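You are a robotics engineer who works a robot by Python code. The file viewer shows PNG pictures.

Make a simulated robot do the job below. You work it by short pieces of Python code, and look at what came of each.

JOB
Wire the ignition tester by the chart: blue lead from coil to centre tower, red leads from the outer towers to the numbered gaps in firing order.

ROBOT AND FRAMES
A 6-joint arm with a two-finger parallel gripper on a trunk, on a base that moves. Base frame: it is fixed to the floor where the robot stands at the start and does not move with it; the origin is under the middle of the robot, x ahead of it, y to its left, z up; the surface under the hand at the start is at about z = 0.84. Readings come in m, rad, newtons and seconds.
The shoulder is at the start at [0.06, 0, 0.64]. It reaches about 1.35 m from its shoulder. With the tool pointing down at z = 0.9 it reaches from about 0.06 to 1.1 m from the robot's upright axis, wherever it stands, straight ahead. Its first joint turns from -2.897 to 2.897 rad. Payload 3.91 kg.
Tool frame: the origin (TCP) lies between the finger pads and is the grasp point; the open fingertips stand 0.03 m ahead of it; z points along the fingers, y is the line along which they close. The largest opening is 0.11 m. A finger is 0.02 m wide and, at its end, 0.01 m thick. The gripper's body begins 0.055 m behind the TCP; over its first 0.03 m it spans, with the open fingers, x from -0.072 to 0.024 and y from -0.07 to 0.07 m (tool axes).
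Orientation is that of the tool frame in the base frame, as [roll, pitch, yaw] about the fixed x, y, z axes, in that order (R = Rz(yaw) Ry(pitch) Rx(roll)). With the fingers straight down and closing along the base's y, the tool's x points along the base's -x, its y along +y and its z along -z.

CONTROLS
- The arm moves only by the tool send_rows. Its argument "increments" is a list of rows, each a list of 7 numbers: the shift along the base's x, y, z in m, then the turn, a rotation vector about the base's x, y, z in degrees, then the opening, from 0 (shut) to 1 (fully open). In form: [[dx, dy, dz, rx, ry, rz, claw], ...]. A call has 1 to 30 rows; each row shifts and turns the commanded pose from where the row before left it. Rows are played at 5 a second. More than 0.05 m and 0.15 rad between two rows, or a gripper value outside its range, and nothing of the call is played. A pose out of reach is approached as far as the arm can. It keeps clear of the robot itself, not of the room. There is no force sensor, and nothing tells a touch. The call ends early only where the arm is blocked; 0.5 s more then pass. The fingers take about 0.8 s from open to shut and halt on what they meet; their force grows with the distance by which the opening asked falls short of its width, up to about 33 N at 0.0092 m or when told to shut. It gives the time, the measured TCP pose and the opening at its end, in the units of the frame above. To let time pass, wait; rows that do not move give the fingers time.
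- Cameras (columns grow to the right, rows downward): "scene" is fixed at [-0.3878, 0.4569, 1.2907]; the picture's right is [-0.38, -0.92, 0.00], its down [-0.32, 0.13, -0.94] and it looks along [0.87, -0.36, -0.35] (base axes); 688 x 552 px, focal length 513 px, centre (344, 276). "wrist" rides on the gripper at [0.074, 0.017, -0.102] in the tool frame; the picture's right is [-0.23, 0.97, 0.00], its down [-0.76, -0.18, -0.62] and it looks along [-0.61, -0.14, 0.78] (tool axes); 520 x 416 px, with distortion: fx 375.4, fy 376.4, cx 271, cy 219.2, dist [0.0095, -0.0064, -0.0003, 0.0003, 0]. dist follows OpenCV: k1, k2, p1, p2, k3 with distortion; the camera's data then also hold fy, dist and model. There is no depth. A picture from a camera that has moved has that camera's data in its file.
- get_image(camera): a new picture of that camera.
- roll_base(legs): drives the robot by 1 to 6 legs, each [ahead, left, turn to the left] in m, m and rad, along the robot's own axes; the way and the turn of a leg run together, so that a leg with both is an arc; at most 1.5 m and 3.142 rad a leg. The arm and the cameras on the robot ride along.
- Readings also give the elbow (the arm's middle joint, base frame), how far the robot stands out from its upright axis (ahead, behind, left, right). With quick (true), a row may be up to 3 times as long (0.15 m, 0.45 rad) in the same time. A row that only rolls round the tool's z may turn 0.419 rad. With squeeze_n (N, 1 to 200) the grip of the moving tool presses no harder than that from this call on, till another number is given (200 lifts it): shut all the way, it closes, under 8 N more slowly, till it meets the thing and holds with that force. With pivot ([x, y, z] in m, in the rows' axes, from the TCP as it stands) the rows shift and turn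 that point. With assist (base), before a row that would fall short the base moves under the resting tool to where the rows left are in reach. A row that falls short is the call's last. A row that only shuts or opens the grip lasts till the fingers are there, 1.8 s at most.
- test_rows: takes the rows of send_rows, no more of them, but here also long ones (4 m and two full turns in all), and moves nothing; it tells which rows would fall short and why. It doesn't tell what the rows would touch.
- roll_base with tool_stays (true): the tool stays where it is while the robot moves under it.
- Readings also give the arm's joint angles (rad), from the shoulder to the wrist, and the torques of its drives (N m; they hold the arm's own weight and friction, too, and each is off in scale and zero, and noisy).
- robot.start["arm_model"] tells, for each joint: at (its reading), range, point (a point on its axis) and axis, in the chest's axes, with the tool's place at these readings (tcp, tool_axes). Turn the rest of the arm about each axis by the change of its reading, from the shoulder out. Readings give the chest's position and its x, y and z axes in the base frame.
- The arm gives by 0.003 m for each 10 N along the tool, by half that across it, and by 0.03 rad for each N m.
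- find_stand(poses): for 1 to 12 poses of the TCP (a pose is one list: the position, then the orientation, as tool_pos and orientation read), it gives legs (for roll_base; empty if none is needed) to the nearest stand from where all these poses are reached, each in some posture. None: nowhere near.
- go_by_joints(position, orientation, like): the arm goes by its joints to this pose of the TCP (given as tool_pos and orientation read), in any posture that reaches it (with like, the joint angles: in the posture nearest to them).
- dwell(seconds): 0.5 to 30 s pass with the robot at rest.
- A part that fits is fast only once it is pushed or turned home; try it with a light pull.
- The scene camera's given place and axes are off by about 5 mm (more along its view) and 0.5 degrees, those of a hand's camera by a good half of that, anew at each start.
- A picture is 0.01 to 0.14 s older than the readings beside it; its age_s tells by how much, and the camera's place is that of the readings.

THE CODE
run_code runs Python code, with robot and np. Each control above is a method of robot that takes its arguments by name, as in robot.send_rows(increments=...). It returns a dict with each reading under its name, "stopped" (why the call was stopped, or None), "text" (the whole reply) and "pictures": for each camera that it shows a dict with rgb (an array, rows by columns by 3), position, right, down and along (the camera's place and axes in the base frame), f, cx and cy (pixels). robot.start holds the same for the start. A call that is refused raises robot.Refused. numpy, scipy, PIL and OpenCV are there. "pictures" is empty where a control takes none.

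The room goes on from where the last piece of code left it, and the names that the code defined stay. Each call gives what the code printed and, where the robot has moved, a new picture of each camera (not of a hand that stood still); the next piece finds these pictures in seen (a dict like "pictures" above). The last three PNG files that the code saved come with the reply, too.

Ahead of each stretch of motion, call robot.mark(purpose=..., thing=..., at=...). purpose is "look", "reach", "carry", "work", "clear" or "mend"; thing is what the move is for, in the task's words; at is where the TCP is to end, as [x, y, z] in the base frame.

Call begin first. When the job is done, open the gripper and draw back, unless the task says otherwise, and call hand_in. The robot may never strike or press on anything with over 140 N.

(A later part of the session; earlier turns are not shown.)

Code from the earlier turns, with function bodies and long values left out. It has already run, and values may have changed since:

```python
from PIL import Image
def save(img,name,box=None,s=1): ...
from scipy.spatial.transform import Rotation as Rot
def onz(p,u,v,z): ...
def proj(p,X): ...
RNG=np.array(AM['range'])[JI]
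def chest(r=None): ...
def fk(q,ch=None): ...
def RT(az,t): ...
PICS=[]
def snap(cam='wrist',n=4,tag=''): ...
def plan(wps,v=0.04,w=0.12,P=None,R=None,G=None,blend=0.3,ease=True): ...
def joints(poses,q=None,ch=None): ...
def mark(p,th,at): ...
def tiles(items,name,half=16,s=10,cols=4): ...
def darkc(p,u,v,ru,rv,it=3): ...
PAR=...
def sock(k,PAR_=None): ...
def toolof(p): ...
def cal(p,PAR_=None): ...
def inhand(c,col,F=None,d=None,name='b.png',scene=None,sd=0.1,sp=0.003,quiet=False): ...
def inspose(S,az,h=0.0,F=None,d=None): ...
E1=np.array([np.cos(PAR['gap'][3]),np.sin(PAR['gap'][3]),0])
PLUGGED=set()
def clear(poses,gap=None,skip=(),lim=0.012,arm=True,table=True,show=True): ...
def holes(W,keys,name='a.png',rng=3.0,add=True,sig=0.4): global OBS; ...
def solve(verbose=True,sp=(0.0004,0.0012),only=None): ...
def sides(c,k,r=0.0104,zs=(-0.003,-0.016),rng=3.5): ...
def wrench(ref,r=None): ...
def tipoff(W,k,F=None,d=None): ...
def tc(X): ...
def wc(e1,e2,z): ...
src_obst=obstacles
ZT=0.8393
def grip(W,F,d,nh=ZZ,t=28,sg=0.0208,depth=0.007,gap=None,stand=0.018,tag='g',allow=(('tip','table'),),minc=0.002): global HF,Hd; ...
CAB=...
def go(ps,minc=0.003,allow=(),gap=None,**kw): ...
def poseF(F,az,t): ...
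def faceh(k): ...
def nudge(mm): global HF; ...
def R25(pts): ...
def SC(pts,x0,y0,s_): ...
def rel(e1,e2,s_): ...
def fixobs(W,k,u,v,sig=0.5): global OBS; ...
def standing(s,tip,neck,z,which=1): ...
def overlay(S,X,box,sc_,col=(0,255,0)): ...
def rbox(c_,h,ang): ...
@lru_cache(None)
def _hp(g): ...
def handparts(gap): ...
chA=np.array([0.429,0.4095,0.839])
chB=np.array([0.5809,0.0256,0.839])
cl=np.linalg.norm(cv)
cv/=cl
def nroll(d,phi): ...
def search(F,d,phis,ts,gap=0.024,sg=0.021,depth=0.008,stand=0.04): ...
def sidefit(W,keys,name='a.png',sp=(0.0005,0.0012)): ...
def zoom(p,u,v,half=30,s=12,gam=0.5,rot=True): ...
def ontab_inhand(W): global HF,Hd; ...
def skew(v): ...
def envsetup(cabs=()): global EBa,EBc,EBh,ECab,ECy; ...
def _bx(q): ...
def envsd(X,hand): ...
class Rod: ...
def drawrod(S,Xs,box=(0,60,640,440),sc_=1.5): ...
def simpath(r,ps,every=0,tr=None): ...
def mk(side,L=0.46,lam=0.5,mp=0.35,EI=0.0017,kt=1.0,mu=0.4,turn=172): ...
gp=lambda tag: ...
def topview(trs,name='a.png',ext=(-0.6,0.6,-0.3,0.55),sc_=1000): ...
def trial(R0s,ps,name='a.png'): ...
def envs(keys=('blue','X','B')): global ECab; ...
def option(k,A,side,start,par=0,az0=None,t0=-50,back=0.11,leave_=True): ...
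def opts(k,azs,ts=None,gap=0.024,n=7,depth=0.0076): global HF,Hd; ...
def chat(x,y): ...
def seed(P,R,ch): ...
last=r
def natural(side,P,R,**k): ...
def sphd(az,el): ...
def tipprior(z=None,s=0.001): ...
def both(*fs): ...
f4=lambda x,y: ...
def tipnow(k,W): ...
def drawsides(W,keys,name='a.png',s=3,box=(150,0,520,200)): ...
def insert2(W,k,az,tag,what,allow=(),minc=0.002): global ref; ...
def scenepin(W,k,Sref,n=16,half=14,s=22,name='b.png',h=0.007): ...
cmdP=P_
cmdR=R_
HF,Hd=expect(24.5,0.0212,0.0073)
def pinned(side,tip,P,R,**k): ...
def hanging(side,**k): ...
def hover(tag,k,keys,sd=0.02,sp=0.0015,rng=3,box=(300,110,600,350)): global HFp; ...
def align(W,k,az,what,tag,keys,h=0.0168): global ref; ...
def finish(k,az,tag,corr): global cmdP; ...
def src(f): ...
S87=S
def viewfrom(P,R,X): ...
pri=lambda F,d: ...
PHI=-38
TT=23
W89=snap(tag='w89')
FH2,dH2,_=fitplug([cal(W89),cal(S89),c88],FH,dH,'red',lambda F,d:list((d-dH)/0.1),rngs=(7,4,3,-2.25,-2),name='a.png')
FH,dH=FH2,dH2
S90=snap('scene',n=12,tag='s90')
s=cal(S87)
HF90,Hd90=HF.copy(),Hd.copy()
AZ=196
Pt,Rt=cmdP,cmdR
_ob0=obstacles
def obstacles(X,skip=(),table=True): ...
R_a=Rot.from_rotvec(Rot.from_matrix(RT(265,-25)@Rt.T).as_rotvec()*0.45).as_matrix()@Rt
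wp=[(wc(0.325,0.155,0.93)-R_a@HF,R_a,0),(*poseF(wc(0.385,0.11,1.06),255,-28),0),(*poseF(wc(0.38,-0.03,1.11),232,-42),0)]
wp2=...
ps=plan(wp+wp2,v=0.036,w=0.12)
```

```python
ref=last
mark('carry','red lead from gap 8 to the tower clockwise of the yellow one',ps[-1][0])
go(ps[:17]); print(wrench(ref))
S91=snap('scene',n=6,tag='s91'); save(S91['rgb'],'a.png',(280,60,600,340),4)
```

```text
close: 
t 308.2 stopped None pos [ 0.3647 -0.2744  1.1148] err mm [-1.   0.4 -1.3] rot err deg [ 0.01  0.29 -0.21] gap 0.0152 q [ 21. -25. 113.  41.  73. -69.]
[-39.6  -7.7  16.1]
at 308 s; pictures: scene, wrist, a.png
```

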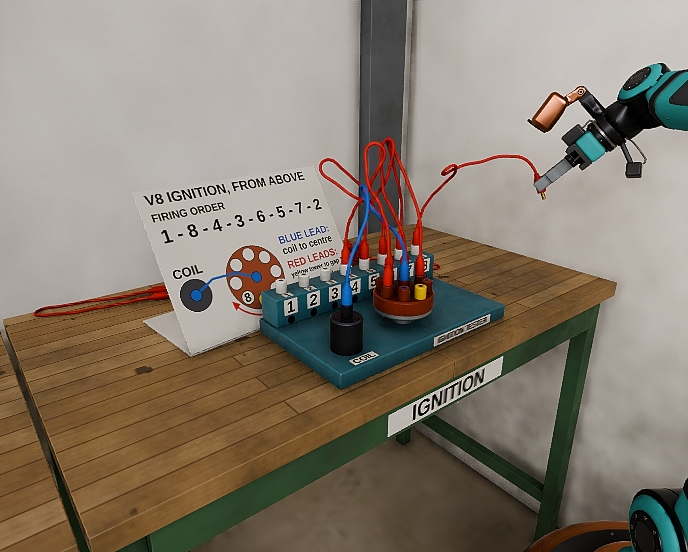

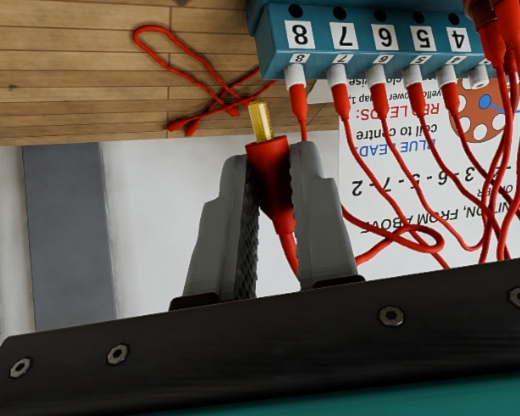

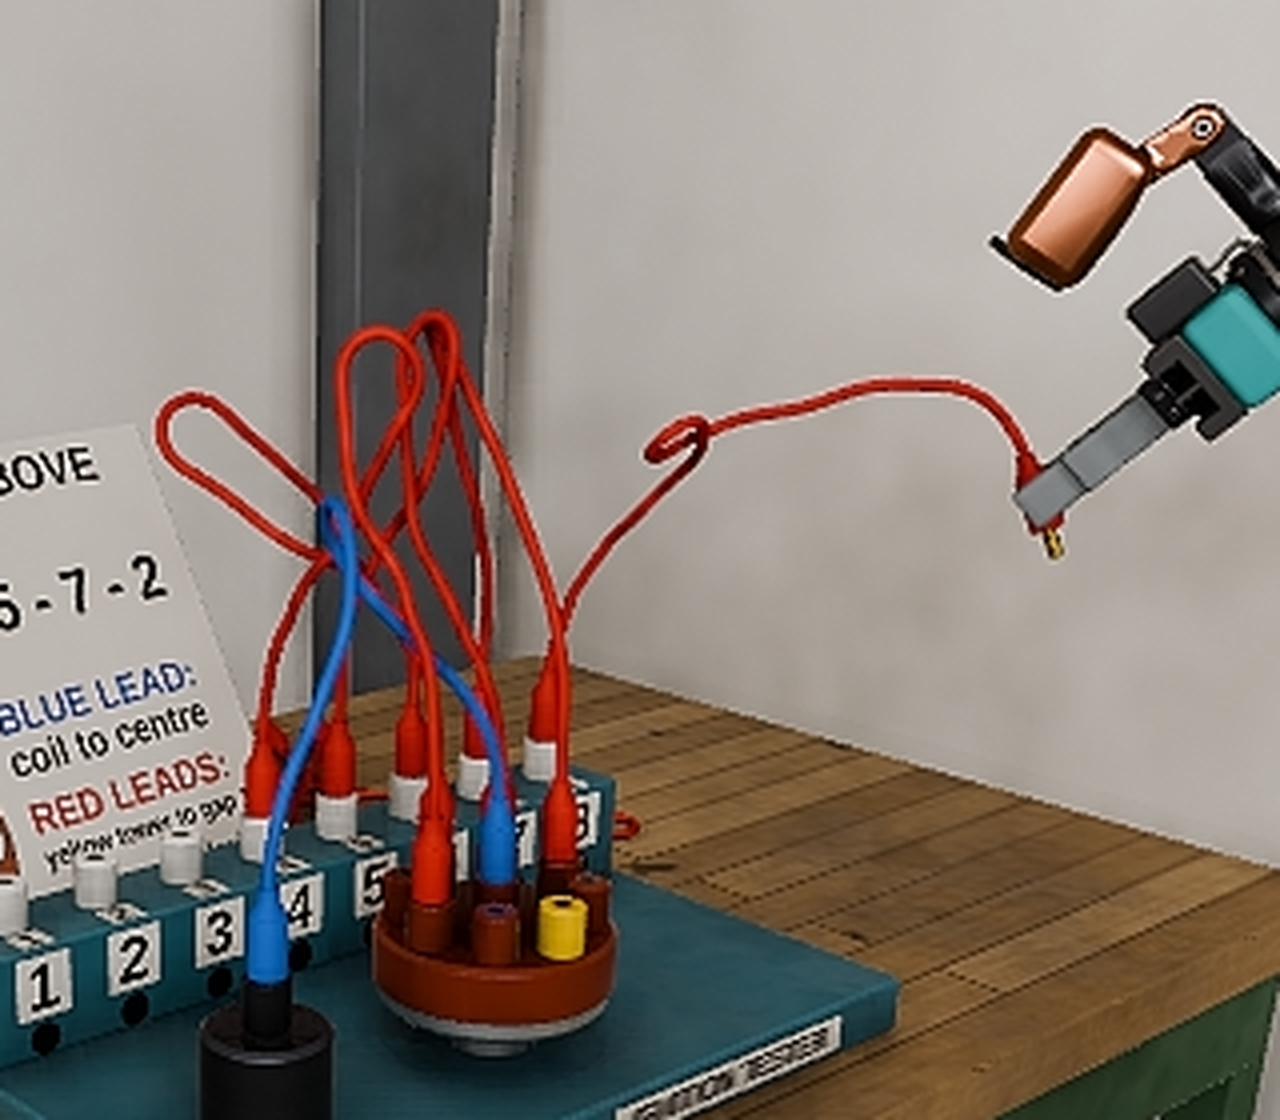

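```python
del CAB['H']
go(ps[17:])
W92,S92=hover('w92','T1',['T1','T0','T7','G2','G3'],box=(280,90,580,330))
```

```text
close: 
t 311.5 stopped None pos [0.3067 0.0479 0.9961] err mm [-0.2  0.7 -0.2] rot err deg [0.15 0.05 0.01] gap 0.0152 q [-53. -28. 134. -74.  35.  87.]
prior [ 0.0128 -0.0004  0.0302] [ 0.9224 -0.0163  0.3859]
T1 [-2.3  0.9] 0.53; T0 [0.6 0.7] 0.43; T7 [2.  0.2] 0.66; G2 [-1.4  3.1] 0.44; G3 [-1.3  0.7] 0.07; 
wrist w92 T1(1.6,0.2) T0(-0.1,0.0) T7(-0.8,0.1) G2(-0.2,-2.0) G3(0.3,0.2)
c_w92 [ 0.0004  0.0005 -0.0021  0.0011  0.0005 -0.001 ] +- [0.2 0.2 0.4 1.  1.  1.1]
plug F [0.3259 0.0546 0.973 ] d [-0.0123  0.01   -0.9999] az 140.9 el -89.1 n 121 rms 0.24 {}
in hand F [0.0132 0.     0.0297] d [ 0.9254 -0.0053  0.3789] angle 22.3 tip [ 0.027  -0.0001  0.0354]
T1 tip - hole mm [-3.2  1.3  7.2] face z 22.1 axis [-0.012  0.01  -1.   ]
pred pin mid, tip, hole [[404.3, 279.68], [404.1, 283.96], [403.69, 287.08]] px/mm 0.58
cols [399 400 401 402 403 404 405 406 407 408 409]
278 [29 11 19 26 62 85 57 37 38 11 25] [-10 -18 -16   5  38  54  44  16  -8 -11  -5]
279 [25 10 14 20 65 83 52 35 31 19 26] [ -7 -14 -14   9  45  64  50  16 -10 -11  -4]
280 [ 4  6  5 36 70 87 55 40 21 28 25] [ 2 -2  1 23 56 72 58 26  2 -1  5]
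281 [ 4 10 24 42 74 87 62 37  2  3  7] [ 8  9 14 36 64 78 64 36  4  6 10]
282 [ 5  5  6  7 83 90 64 30  5  4 10] [ 8  8 10 12 68 80 66 38  8  7 11]
283 [ 5  5  6 22 92 94 69 30  5  4  8] [ 8  8 10 28 64 74 61 37  8  6 10]
at 312 s; pictures: scene, wrist, c.png
```

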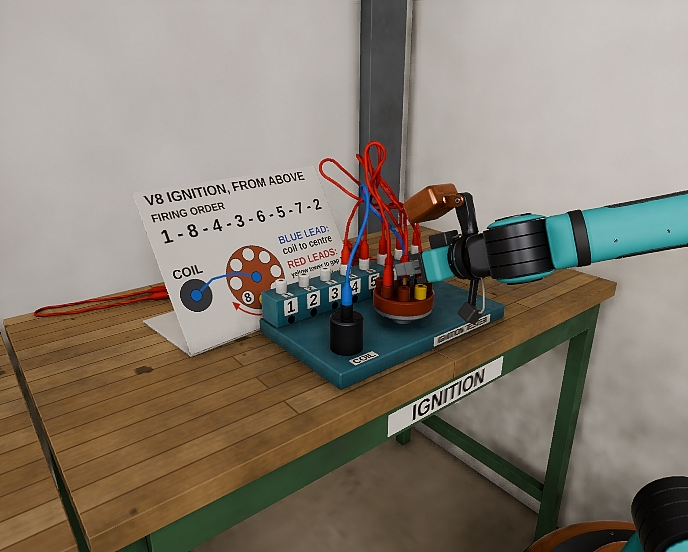

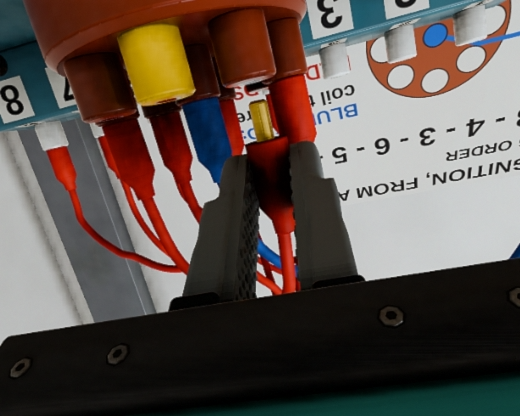

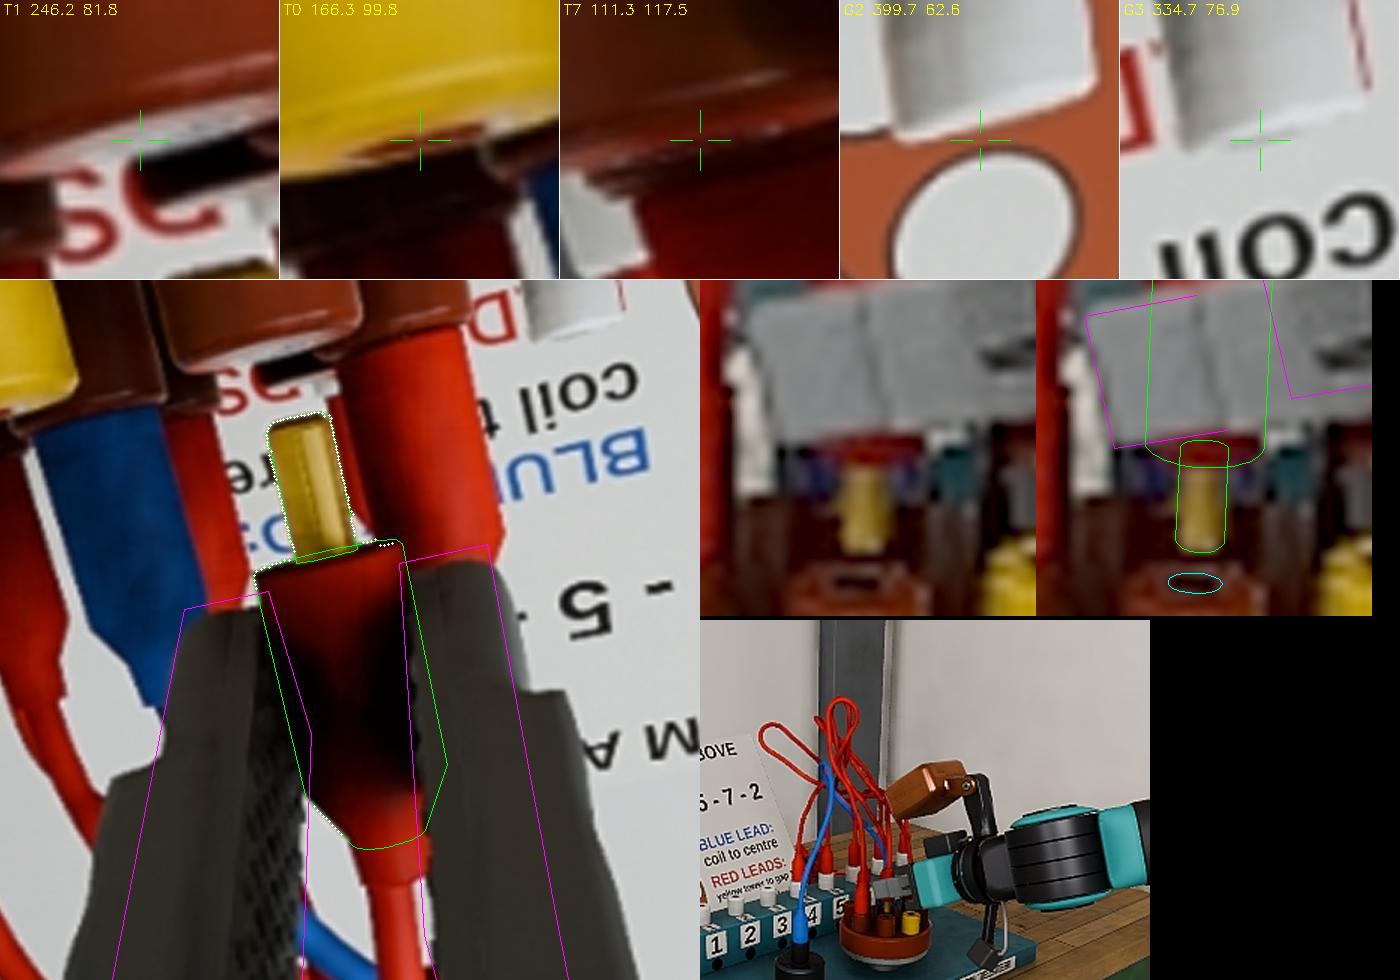

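```python
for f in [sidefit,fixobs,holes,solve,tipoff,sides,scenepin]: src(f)
save(S92['rgb'],'a.png',(300,120,480,320),6)
```

```text
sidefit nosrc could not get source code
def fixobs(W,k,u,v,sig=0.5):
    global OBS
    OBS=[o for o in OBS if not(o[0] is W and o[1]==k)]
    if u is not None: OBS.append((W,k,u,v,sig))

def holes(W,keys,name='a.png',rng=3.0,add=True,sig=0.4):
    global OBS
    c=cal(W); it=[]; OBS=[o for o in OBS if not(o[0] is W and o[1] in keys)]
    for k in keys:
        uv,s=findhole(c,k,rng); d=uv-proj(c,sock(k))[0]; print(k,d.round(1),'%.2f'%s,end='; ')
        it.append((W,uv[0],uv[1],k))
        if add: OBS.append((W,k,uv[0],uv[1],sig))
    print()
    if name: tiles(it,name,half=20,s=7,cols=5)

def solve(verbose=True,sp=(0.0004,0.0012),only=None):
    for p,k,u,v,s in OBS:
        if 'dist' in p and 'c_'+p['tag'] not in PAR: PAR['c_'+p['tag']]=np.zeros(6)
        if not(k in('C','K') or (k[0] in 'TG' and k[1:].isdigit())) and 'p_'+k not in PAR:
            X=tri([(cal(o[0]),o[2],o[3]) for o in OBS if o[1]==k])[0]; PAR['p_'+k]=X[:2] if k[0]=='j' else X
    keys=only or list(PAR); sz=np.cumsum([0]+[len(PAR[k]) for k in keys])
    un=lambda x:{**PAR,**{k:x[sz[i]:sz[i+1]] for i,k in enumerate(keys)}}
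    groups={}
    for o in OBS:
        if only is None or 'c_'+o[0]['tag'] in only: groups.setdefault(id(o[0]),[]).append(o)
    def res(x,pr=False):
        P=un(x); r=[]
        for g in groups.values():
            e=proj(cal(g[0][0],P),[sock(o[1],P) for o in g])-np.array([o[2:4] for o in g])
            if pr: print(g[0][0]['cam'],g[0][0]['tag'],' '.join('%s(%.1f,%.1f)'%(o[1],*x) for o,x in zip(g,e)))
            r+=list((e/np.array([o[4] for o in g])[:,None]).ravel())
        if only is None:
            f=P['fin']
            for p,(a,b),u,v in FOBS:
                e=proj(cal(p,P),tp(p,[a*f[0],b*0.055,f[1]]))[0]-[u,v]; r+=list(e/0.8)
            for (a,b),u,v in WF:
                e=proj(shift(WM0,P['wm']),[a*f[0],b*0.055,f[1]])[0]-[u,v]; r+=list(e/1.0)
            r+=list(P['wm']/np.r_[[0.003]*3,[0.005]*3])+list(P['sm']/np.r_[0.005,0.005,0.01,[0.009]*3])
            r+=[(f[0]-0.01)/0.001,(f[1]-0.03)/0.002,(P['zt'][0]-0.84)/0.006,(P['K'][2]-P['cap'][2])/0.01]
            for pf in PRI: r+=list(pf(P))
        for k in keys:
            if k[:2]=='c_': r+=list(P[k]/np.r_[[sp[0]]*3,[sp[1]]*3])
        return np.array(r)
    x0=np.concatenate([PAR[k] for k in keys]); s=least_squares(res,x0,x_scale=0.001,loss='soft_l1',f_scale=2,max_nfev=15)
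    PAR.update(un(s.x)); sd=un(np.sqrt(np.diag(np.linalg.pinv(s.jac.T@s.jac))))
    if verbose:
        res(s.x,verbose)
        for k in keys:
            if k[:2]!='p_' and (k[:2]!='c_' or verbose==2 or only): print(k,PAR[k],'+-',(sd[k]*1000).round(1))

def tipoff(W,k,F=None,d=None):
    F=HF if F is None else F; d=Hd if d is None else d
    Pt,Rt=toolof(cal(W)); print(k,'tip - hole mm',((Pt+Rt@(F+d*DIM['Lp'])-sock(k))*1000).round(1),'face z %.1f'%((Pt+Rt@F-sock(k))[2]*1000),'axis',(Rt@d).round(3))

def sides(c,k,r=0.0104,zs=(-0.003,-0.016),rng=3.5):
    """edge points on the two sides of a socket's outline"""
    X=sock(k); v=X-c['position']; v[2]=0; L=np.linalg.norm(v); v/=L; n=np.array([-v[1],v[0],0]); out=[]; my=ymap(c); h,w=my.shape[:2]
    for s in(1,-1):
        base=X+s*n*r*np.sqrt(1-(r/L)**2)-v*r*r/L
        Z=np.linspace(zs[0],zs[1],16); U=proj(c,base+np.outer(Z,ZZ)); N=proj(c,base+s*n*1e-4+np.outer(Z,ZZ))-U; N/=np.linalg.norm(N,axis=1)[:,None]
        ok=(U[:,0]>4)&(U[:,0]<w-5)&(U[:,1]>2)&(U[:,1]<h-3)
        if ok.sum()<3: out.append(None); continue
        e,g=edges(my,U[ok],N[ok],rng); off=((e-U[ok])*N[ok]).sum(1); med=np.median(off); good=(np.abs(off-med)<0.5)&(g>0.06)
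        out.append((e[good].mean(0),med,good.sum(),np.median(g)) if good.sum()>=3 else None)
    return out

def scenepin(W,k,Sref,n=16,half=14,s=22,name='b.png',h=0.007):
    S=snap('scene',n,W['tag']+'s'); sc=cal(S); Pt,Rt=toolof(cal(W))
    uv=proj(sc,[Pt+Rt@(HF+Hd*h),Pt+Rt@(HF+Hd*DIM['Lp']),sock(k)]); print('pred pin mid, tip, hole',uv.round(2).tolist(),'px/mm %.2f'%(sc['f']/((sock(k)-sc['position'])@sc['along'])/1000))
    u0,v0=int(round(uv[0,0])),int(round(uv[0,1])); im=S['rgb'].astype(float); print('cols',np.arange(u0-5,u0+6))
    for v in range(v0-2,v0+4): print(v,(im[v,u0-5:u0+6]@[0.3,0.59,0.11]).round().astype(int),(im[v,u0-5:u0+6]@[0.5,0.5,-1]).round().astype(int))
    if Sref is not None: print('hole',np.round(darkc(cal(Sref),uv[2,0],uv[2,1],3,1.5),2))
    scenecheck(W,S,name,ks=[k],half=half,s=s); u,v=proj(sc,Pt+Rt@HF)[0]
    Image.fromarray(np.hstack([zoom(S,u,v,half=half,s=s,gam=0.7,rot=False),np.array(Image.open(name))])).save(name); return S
at 312 s; pictures: a.png
```

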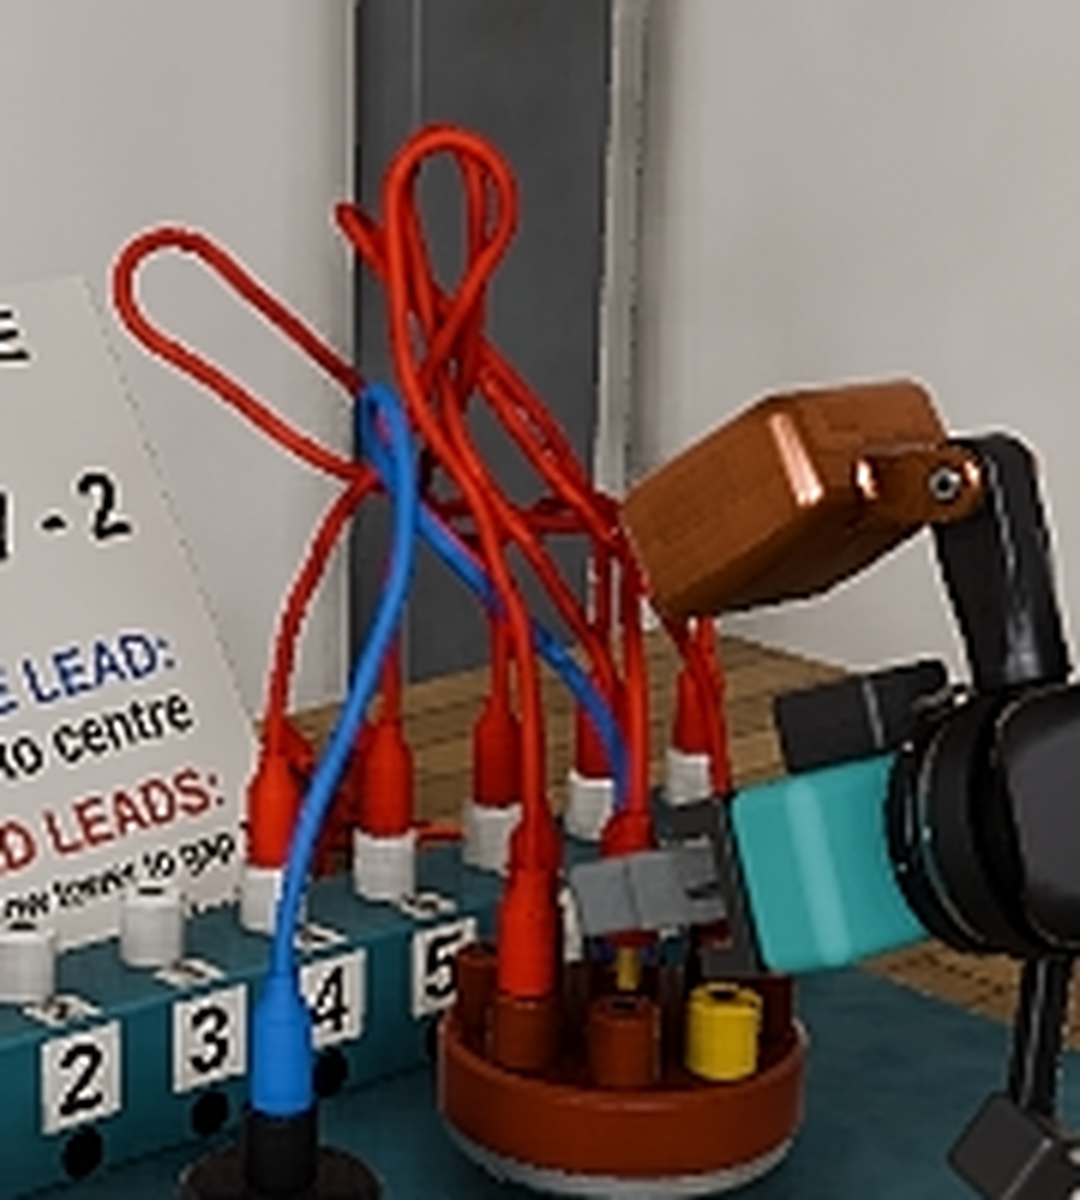

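```python
for k in ['T1','T0','T7','G2','G3']: fixobs(W92,k,None,None)
PAR['c_w92']=np.zeros(6)
drawsides(W92,['T1','T0','T7','T2','G8','G2','G3','G1'],name='b.png',s=2.5,box=(0,0,520,200))
sidefit(W92,['T1','T0','T7','G8','G2','G3','G1'],name='a.png')
HF,Hd=inhand(cal(W92),'red',F=HF90,d=Hd90,sd=0.02,sp=0.0007,name=None); tipoff(W92,'T1')
```

```text
T1 [(np.float64(1.27), 16, np.float64(0.37)), (np.float64(-0.59), 11, np.float64(0.08))]; T0 [(np.float64(1.21), 16, np.float64(0.61)), (np.float64(-1.03), 13, np.float64(0.58))]; T7 [(np.float64(2.6), 16, np.float64(0.4)), (np.float64(-1.06), 5, np.float64(0.57))]; G8 [(np.float64(0.99), 16, np.float64(0.74)), (np.float64(-0.69), 16, np.float64(0.97))]; G2 [(np.float64(0.69), 16, np.float64(1.18)), (np.float64(-0.8), 16, np.float64(0.84))]; G3 [(np.float64(0.77), 9, np.float64(0.84)), (np.float64(2.21), 9, np.float64(0.94))]; G1 [None, (np.float64(-0.14), 16, np.float64(0.47))]; 
before [ 0.86  1.01  1.49  0.63  0.61 -0.78]
after [ 0.   -0.13  0.35  0.05  0.41 -1.08] [-0.0003  0.0002 -0.0005  0.     -0.0002 -0.0001] radii [np.float64(10.55), np.float64(10.47), np.float64(10.76), np.float64(10.54), np.float64(10.37), np.float64(11.61)]
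plug F [0.3281 0.0542 0.9731] d [-0.0092  0.013  -0.9999] az 125.3 el -89.1 n 122 rms 0.24 {}
in hand F [ 0.013  -0.0001  0.0301] d [ 0.9244 -0.0042  0.3814] angle 22.4 tip [ 0.0268 -0.0001  0.0357]
T1 tip - hole mm [-1.   0.9  7.3] face z 22.2 axis [-0.009  0.013 -1.   ]
at 312 s; pictures: b.png
```

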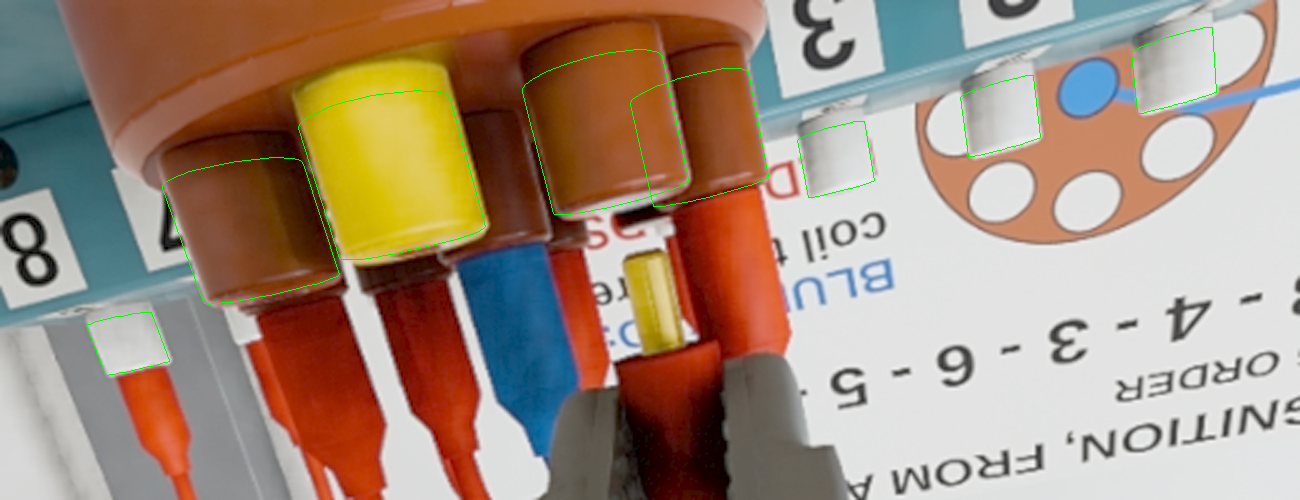

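```python
PAR['c_w92']=np.zeros(6)
sidefit(W92,['T1','T0','G8','G2'],name='a.png')
HF,Hd=inhand(cal(W92),'red',F=HF90,d=Hd90,sd=0.02,sp=0.0007,name=None); tipoff(W92,'T1')
S92b=snap('scene',n=24,tag='s92b'); sc=cal(S92b)
def pinpred(W,k,sc):
    Pt,Rt=toolof(cal(W)); uv=proj(sc,[Pt+Rt@(HF+Hd*h) for h in(0.004,0.009,0.013)]+[sock(k),sock(k)-[0,0,0.01]]); print(uv.round(2).tolist()); return uv
pinpred(W92,'T1',sc)
im=S92b['rgb'].astype(float)
for v in range(279,284):
    y=im[v,400:409]@[0.5,0.5,-1]; y=np.clip(y-8,0,None); print(v,y.round(),(y@np.arange(400,409)/y.sum()).round(2))
for v in range(285,297): print(v,(im[v,395:413]@[0.3,0.59,0.11]).round().astype(int))
print('hole',darkc(sc,403.7,287.1,3,1.3),darkc(cal(S87),403.7,287.1,3,1.3), 'T0',proj(sc,sock('T0')),darkc(sc,*proj(sc,sock('T0'))[0],3,1.3))
Image.fromarray(zoom(S92b,404,286,half=16,s=28,gam=0.6,rot=False)).save('a.png')
```

```text
T1 [(np.float64(1.27), 16, np.float64(0.37)), (np.float64(-0.59), 11, np.float64(0.08))]; T0 [(np.float64(1.21), 16, np.float64(0.61)), (np.float64(-1.03), 13, np.float64(0.58))]; G8 [(np.float64(0.99), 16, np.float64(0.74)), (np.float64(-0.69), 16, np.float64(0.97))]; G2 [(np.float64(0.69), 16, np.float64(1.18)), (np.float64(-0.8), 16, np.float64(0.84))]; 
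before [0.86 1.01 0.63 0.61]
after [-0.07  0.04  0.08  0.07] [-0.0002  0.0001 -0.0001 -0.0002 -0.0007 -0.0002] radii [np.float64(10.52), np.float64(10.44), np.float64(10.53), np.float64(10.36)]
plug F [0.3285 0.0542 0.9731] d [-0.0091  0.013  -0.9999] az 125.1 el -89.1 n 122 rms 0.24 {}
in hand F [ 0.013  -0.0001  0.0301] d [ 0.9244 -0.0043  0.3814] angle 22.4 tip [ 0.0268 -0.0001  0.0357]
T1 tip - hole mm [-0.6  0.9  7.3] face z 22.2 axis [-0.009  0.013 -1.   ]
[[403.85, 277.47], [403.71, 280.18], [403.6, 282.34], [403.69, 287.08], [403.46, 292.39]]
279 [ 0.  0.  0. 36. 56. 42.  9.  0.  0.] 404.16
280 [ 0.  0. 14. 48. 64. 50. 18.  0.  0.] 404.05
281 [ 0.  7. 28. 56. 69. 56. 28.  0.  0.] 403.91
282 [ 1.  2.  4. 60. 72. 58. 30.  0.  0.] 404.19
283 [ 0.  2. 20. 56. 66. 53. 30.  0.  0.] 404.05
285 [ 9 13 19  6  5  6  7  6  8  6  6  4  5  4  8 20 20 14]
286 [14 11 14  7 11 25 29 34 30 40 45 22 43  6 13 21 15 13]
287 [12 10 12 15 27 21 31  5  4  4  5 37 28 27 22 14 12 14]
288 [11  7  8 20 23 18 30 29 28 20 17 29 25 25 56 10  8 12]
289 [10  9  7 22 37 38 27 25 22 23 23 23 27 28 40  7  7 10]
290 [ 7  7  6 20 21 32 41 44 55 47 53 41 37 32 49  6  7  6]
291 [ 6  5 18 20 22 26 29 39 41 41 40 41 36 30 53  6  7  7]
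292 [ 5  4 12 19 23 29 31 40 40 42 41 39 35 29 60  6  5  4]
293 [ 5  4  9 19 23 28 32 42 41 43 41 40 37 30 31  4  5  4]
294 [ 5  5  7 20 25 31 33 40 41 41 41 38 33 28 32  5  6  7]
295 [ 6  5  7 18 28 31 35 39 41 41 40 38 34 28 32  5  6  6]
296 [ 9  7  8 18 25 31 35 39 41 42 39 38 34 25 34  5  7  6]
hole (np.float64(403.54655277160555), np.float64(287.0736789194512)) (np.float64(403.5379520629281), np.float64(287.11443282014636)) T0 [[420.297  285.2062]] (np.float64(420.10257228845654), np.float64(285.44932867413183))
at 312 s; pictures: a.png
```

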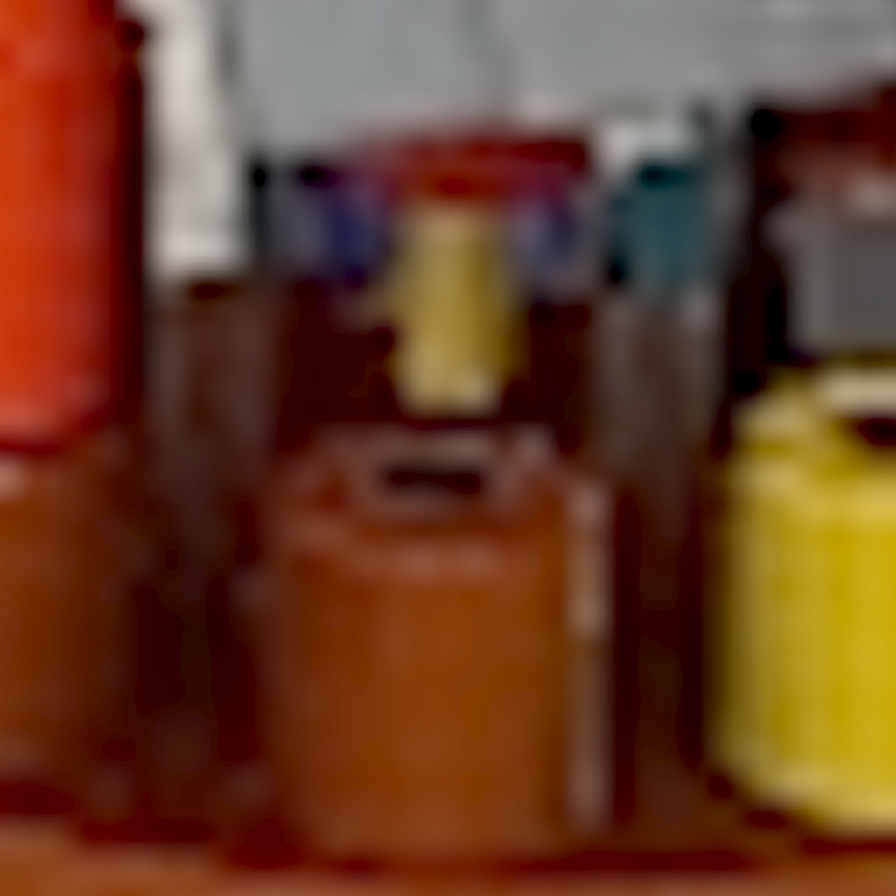

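```python
CAMT=np.array([0.074,0.017,-0.102])
def nearer(mm):
    global HF
    v=CAMT-(HF+Hd*0.01); HF=HF+v/np.linalg.norm(v)*mm/1000
nearer(1.0); tipoff(W92,'T1')
W93=align(W92,'T1',AZ,'red lead into the tower clockwise of the yellow one','w93',['T1','T0','G8','G2'])
S93=snap('scene',n=24,tag='s93'); sc=cal(S93); uv=pinpred(W93,'T1',sc)
im=S93['rgb'].astype(float); print(np.arange(398,411))
for v in range(280,290): print(v,(im[v,398:411]@[0.3,0.59,0.11]).round().astype(int),(im[v,400:409]@[0.5,0.5,-1]).round().astype(int))
c=cal(W93); Pt,Rt=toolof(c); u,v=proj(c,sock('T1'))[0]
Image.fromarray(np.hstack([zoom(S93,404,286,half=15,s=24,gam=0.6,rot=False),zoom(W93,u,v+10,half=45,s=8)])).save('b.png')
```

```text
T1 tip - hole mm [-1.6  0.8  7.4] face z 22.3 axis [-0.009  0.013 -1.   ]
sync [-0.1  0.4  0.4] [ 0.16  0.07 -0.04]
close: 
t 312.7 stopped None pos [0.3071 0.0473 0.9914] err mm [-0.9  0.   0.2] rot err deg [ 0.11  0.12 -0.08] gap 0.0152 q [-53. -28. 135. -75.  35.  88.]
T1 [(np.float64(1.52), 16, np.float64(0.48)), (np.float64(-0.47), 15, np.float64(0.1))]; T0 [(np.float64(0.89), 16, np.float64(0.61)), (np.float64(0.29), 12, np.float64(0.61))]; G8 [(np.float64(0.37), 16, np.float64(0.95)), (np.float64(0.01), 16, np.float64(1.04))]; G2 [(np.float64(1.2), 16, np.float64(1.12)), (np.float64(-1.31), 15, np.float64(0.76))]; 
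before [0.91 0.27 0.12 1.01]
after [ 0.12 -0.17 -0.05  0.23] [-0.0002 -0.0001  0.0006 -0.0002 -0.0007 -0.0002] radii [np.float64(10.55), np.float64(10.56), np.float64(10.52), np.float64(10.3)]
T1 tip - hole mm [ 0.3 -0.1  2.7] face z 17.6 axis [-0.001  0.002 -1.   ]
[[403.97, 279.71], [403.85, 282.4], [403.75, 284.54], [403.69, 287.08], [403.46, 292.39]]
[398 399 400 401 402 403 404 405 406 407 408 409 410]
280 [17  4 12 27 35 61 70 66 37 17 30 27  1] [ 1  7 26 50 60 52 33 18 13]
281 [16  4 11 28 32 84 76 76 38  2  2 18 35] [ 8 16 36 62 74 62 36  4  4]
282 [ 9  4  6  6 19 89 81 78 17  3  3 29 32] [10 10 26 72 82 68 22  5  4]
283 [ 8  4  7  6 22 96 83 86 18  3  3 17 30] [11 10 29 76 86 72 24  5  4]
284 [  7   4   4   5  21 100  81  90  20   3   3  18  18] [ 8  9 28 76 88 72 26  6  5]
285 [  6   5   5   5  24 102  89  86  14   3   3  21  20] [ 8  9 31 71 82 67 19  5  4]
286 [ 7  7 11  9 29 81 93 76 25 31  5 26 15] [14 14 35 54 60 51 32 20  8]
287 [12 10 11 11  3  4  5  4 19 14 15 33  9] [16 16  6  7  8  8 23 18 18]
288 [22 10  8 12 14 13  6  9 13 14 11 44  7] [14 18 19 18 10 14 20 21 18]
289 [24 40 36 15 13 10  9 10  9 18 22 33  7] [32 24 22 16 14 16 15 26 29]
at 313 s; pictures: scene, wrist, b.png
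```

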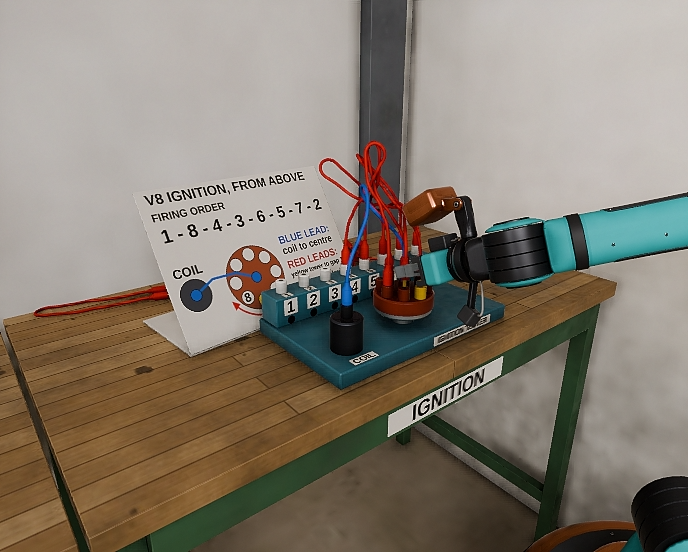

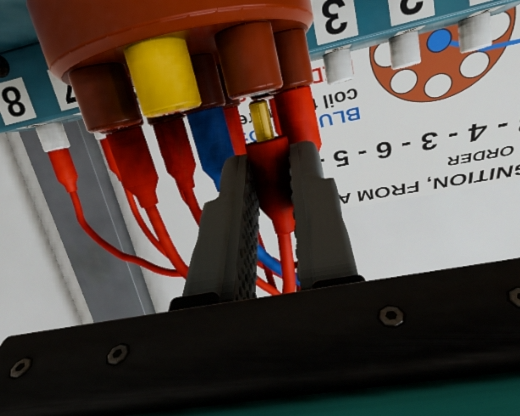

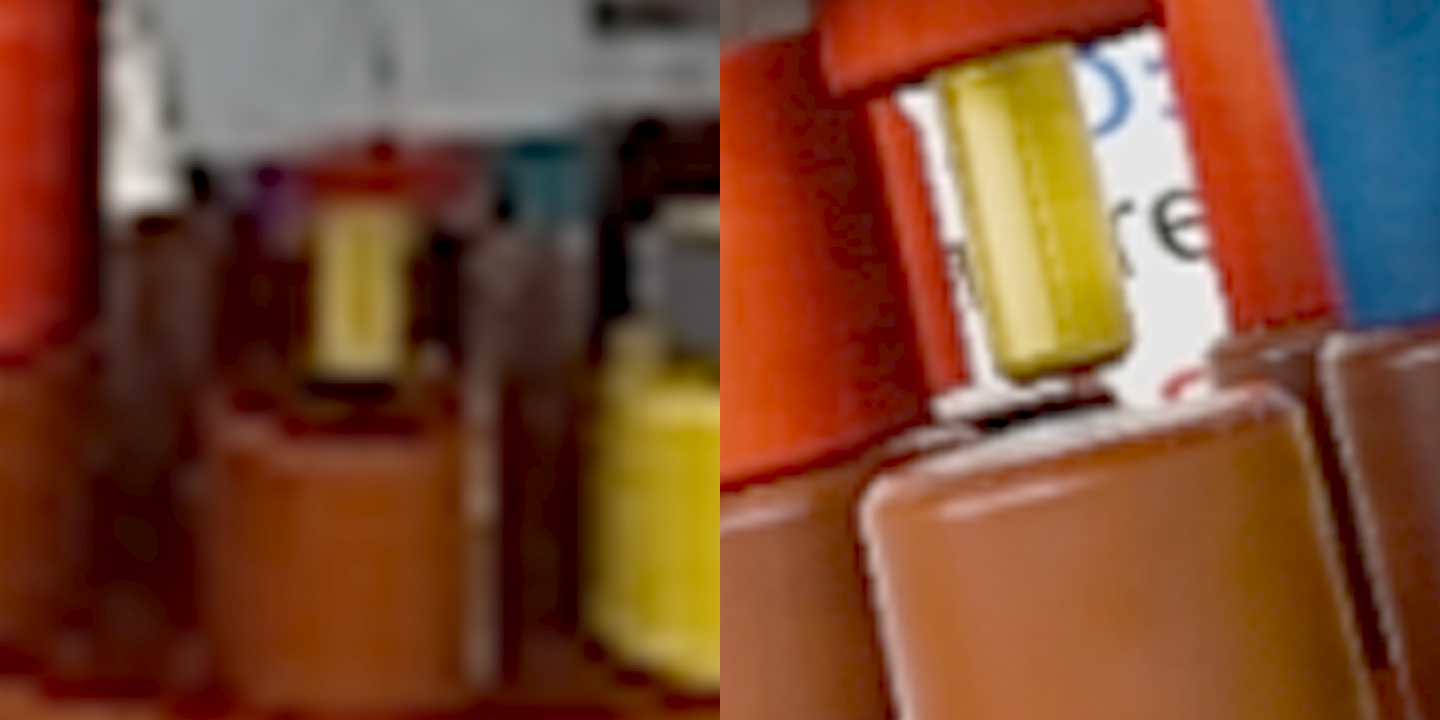

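```python
W94=finish('T1',AZ,'w94',[0.15,0.15])
Image.fromarray(zoom(W94,268,140,half=40,s=10)).save('a.png')
```

```text
t 314.5 stopped None pos [0.3084 0.0479 0.9824] err mm [0.2 0.5 0.7] rot err deg [ 0.33  0.06 -0.  ] gap 0.0152 q [-53. -27. 136. -77.  35.  90.]
force [-1.2  2.4  2.1] face mm 8.0
t 316.0 stopped None pos [0.3065 0.0463 0.9742] err mm [-1.5 -1.   8.3] rot err deg [ 0.52 -0.9   0.01] gap 0.0152 q [-53. -27. 137. -80.  35.  94.]
force [ 2.9  4.4 22.8]
T1 tip - hole mm [ -0.5  -0.2 -15.3] face z -0.4 axis [ 0.015  0.009 -1.   ]
t 316.9 stopped None pos [0.3075 0.0475 0.9742] err mm [-0.5  0.2 -2.4] rot err deg [-0.05  0.55 -0.13] gap 0.0152 q [-53. -27. 136. -77.  35.  91.]
force [-3.5  1.1 -8. ]
T1 tip - hole mm [ -0.2   0.4 -14.7] face z 0.2 axis [-0.009 -0.    -1.   ]
at 317 s; pictures: scene, wrist, b.png, a.png
```

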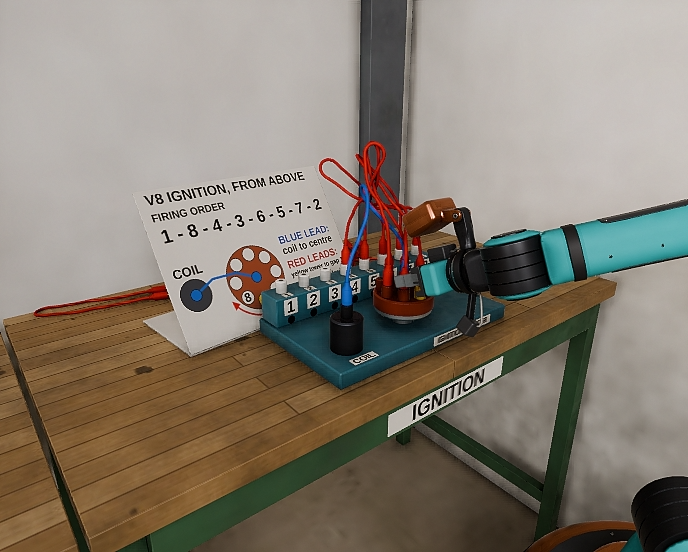

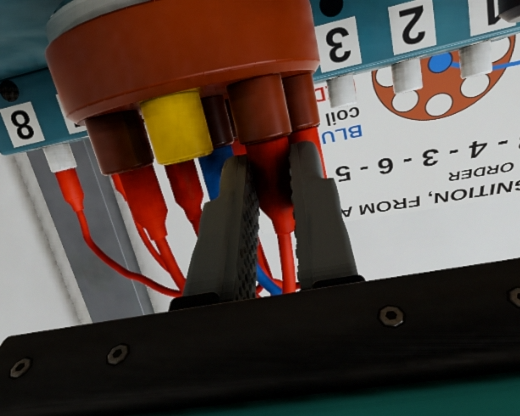

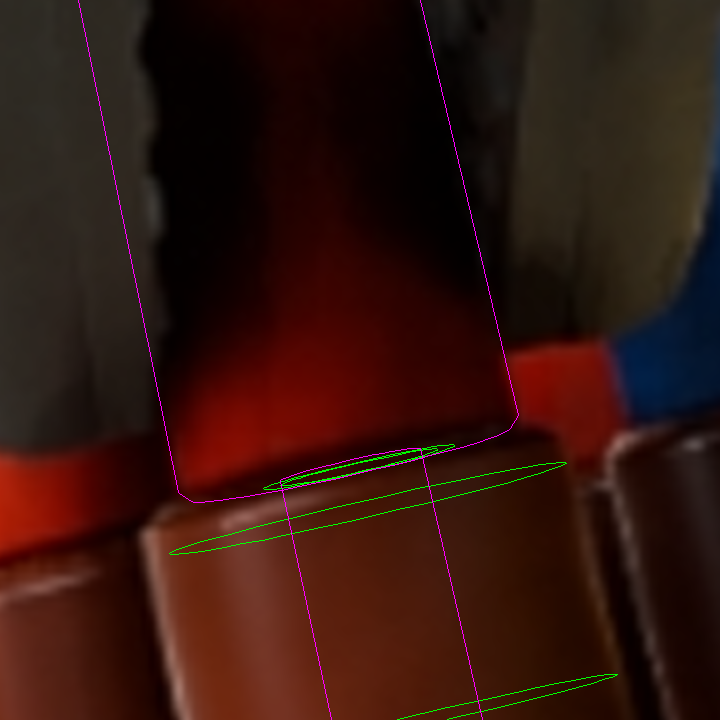

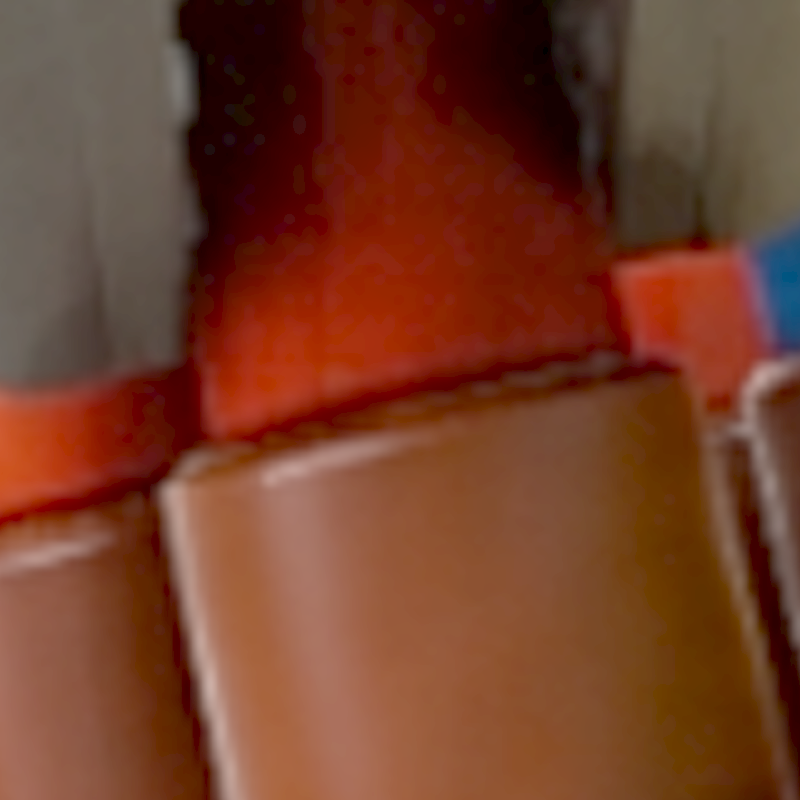

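```python
PLUGGED.add('T1')
print(list(obstacles(np.array([[0.5,0,1.0]])).keys()))
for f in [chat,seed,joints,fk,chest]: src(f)
print(np.degrees(RNG).round(0)); print(tc(chA),tc(chB),tc(chA+cv*cl),tc(chB+cv*cl),chA+cv*cl,chB+cv*cl)
print([ (p['tag'],p['cam']) for p in PICS if p['cam']=='wrist'][:40])
```

```text
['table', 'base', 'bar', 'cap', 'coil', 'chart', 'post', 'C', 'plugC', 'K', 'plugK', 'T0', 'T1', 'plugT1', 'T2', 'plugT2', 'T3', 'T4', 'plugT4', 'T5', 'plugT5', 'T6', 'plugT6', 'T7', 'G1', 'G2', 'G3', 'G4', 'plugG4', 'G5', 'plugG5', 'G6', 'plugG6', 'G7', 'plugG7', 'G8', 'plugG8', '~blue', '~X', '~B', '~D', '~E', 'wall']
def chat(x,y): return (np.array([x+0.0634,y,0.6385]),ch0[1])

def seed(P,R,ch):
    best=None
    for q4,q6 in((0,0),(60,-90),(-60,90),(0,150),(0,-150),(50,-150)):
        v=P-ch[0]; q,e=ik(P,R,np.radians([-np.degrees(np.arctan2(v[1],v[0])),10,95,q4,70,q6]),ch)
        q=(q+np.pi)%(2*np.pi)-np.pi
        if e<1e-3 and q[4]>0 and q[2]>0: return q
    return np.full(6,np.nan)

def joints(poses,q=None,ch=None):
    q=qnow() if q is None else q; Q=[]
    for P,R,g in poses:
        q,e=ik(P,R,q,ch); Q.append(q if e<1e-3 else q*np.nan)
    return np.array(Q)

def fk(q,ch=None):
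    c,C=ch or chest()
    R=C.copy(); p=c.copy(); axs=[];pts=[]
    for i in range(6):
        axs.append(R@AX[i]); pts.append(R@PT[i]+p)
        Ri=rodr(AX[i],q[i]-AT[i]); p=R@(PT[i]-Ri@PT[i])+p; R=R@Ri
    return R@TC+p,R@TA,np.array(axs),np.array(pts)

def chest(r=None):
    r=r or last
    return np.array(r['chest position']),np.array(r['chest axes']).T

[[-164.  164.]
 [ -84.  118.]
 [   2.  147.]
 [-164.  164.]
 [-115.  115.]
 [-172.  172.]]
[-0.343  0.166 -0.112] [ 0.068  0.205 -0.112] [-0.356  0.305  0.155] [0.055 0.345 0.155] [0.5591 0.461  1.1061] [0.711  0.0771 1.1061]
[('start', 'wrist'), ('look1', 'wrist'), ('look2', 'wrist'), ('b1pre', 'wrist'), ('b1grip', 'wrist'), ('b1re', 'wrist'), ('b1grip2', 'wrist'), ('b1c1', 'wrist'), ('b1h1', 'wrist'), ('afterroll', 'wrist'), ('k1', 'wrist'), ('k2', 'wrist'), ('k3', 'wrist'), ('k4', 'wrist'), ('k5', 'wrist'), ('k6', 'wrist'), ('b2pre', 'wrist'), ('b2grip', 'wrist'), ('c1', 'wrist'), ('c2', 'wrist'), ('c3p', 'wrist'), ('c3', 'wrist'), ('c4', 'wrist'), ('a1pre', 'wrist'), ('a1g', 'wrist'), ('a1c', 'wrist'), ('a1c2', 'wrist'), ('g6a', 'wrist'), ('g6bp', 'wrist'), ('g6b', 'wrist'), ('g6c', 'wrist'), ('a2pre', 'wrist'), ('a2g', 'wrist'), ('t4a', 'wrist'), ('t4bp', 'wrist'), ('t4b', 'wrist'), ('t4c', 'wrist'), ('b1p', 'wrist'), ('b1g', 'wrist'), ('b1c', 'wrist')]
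at 317 s; pictures: none, as the robot has not moved
```

```python
Xc=np.array([0.75,0.42,ZT+0.008]); vis=[]
for p in PICS:
    if p['cam']!='wrist': continue
    c=cal(p); 
    if (Xc-c['position'])@c['along']<0.05: continue
    u,v=proj(c,Xc)[0]
    if 0<u<520 and 0<v<338-u*0.155:
        o=c['position']; L=o+np.linspace(0.02,0.98,300)[:,None]*(Xc-o); dch=src_obst(L)['chart'].min()
        if dch>0.002: vis.append((p,u,v)); print(p['tag'],round(u),round(v),o.round(2),round(dch,3))
s=cal(S87)
save(S87['rgb'],'b.png',(20,270,200,330),7)
if vis: tiles([(p,u,v,p['tag']) for p,u,v in vis[:8]],'a.png',half=45,s=4,cols=4)
```

```text
dx2 133 133 [ 0.59 -0.42  1.08] 0.036
e1q 375 233 [ 0.7  -0.38  1.  ] 0.092
e1g 121 204 [ 0.69 -0.38  1.  ] 0.091
g7h 25 97 [ 0.57 -0.19  0.98] 0.012
g7sx 27 100 [ 0.57 -0.2   0.96] 0.015
g7h2 26 106 [ 0.57 -0.19  0.97] 0.013
g7h3 26 108 [ 0.57 -0.19  0.96] 0.013
g7h4 28 108 [ 0.57 -0.19  0.96] 0.014
g7h5 27 105 [ 0.57 -0.19  0.96] 0.015
g7h6 28 113 [ 0.57 -0.19  0.96] 0.016
g7s3p 28 112 [ 0.57 -0.19  0.95] 0.019
g7s3 31 119 [ 0.57 -0.19  0.95] 0.019
h1c 185 184 [ 0.57 -0.5   1.17] 0.024
h1c6 184 156 [ 0.54 -0.5   1.07] 0.029
h1c7 291 134 [ 0.62 -0.43  1.27] 0.021
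g8h 92 91 [ 0.56 -0.25  0.97] 0.021
g8h2 92 94 [ 0.56 -0.24  0.96] 0.022
g8sp 95 98 [ 0.57 -0.24  0.94] 0.027
g8s 96 106 [ 0.57 -0.24  0.95] 0.026
g8s2 96 103 [ 0.56 -0.24  0.94] 0.026
g8s3p 94 98 [ 0.57 -0.24  0.94] 0.028
g8s3 95 102 [ 0.57 -0.24  0.94] 0.027
at 317 s; pictures: b.png, a.png
```

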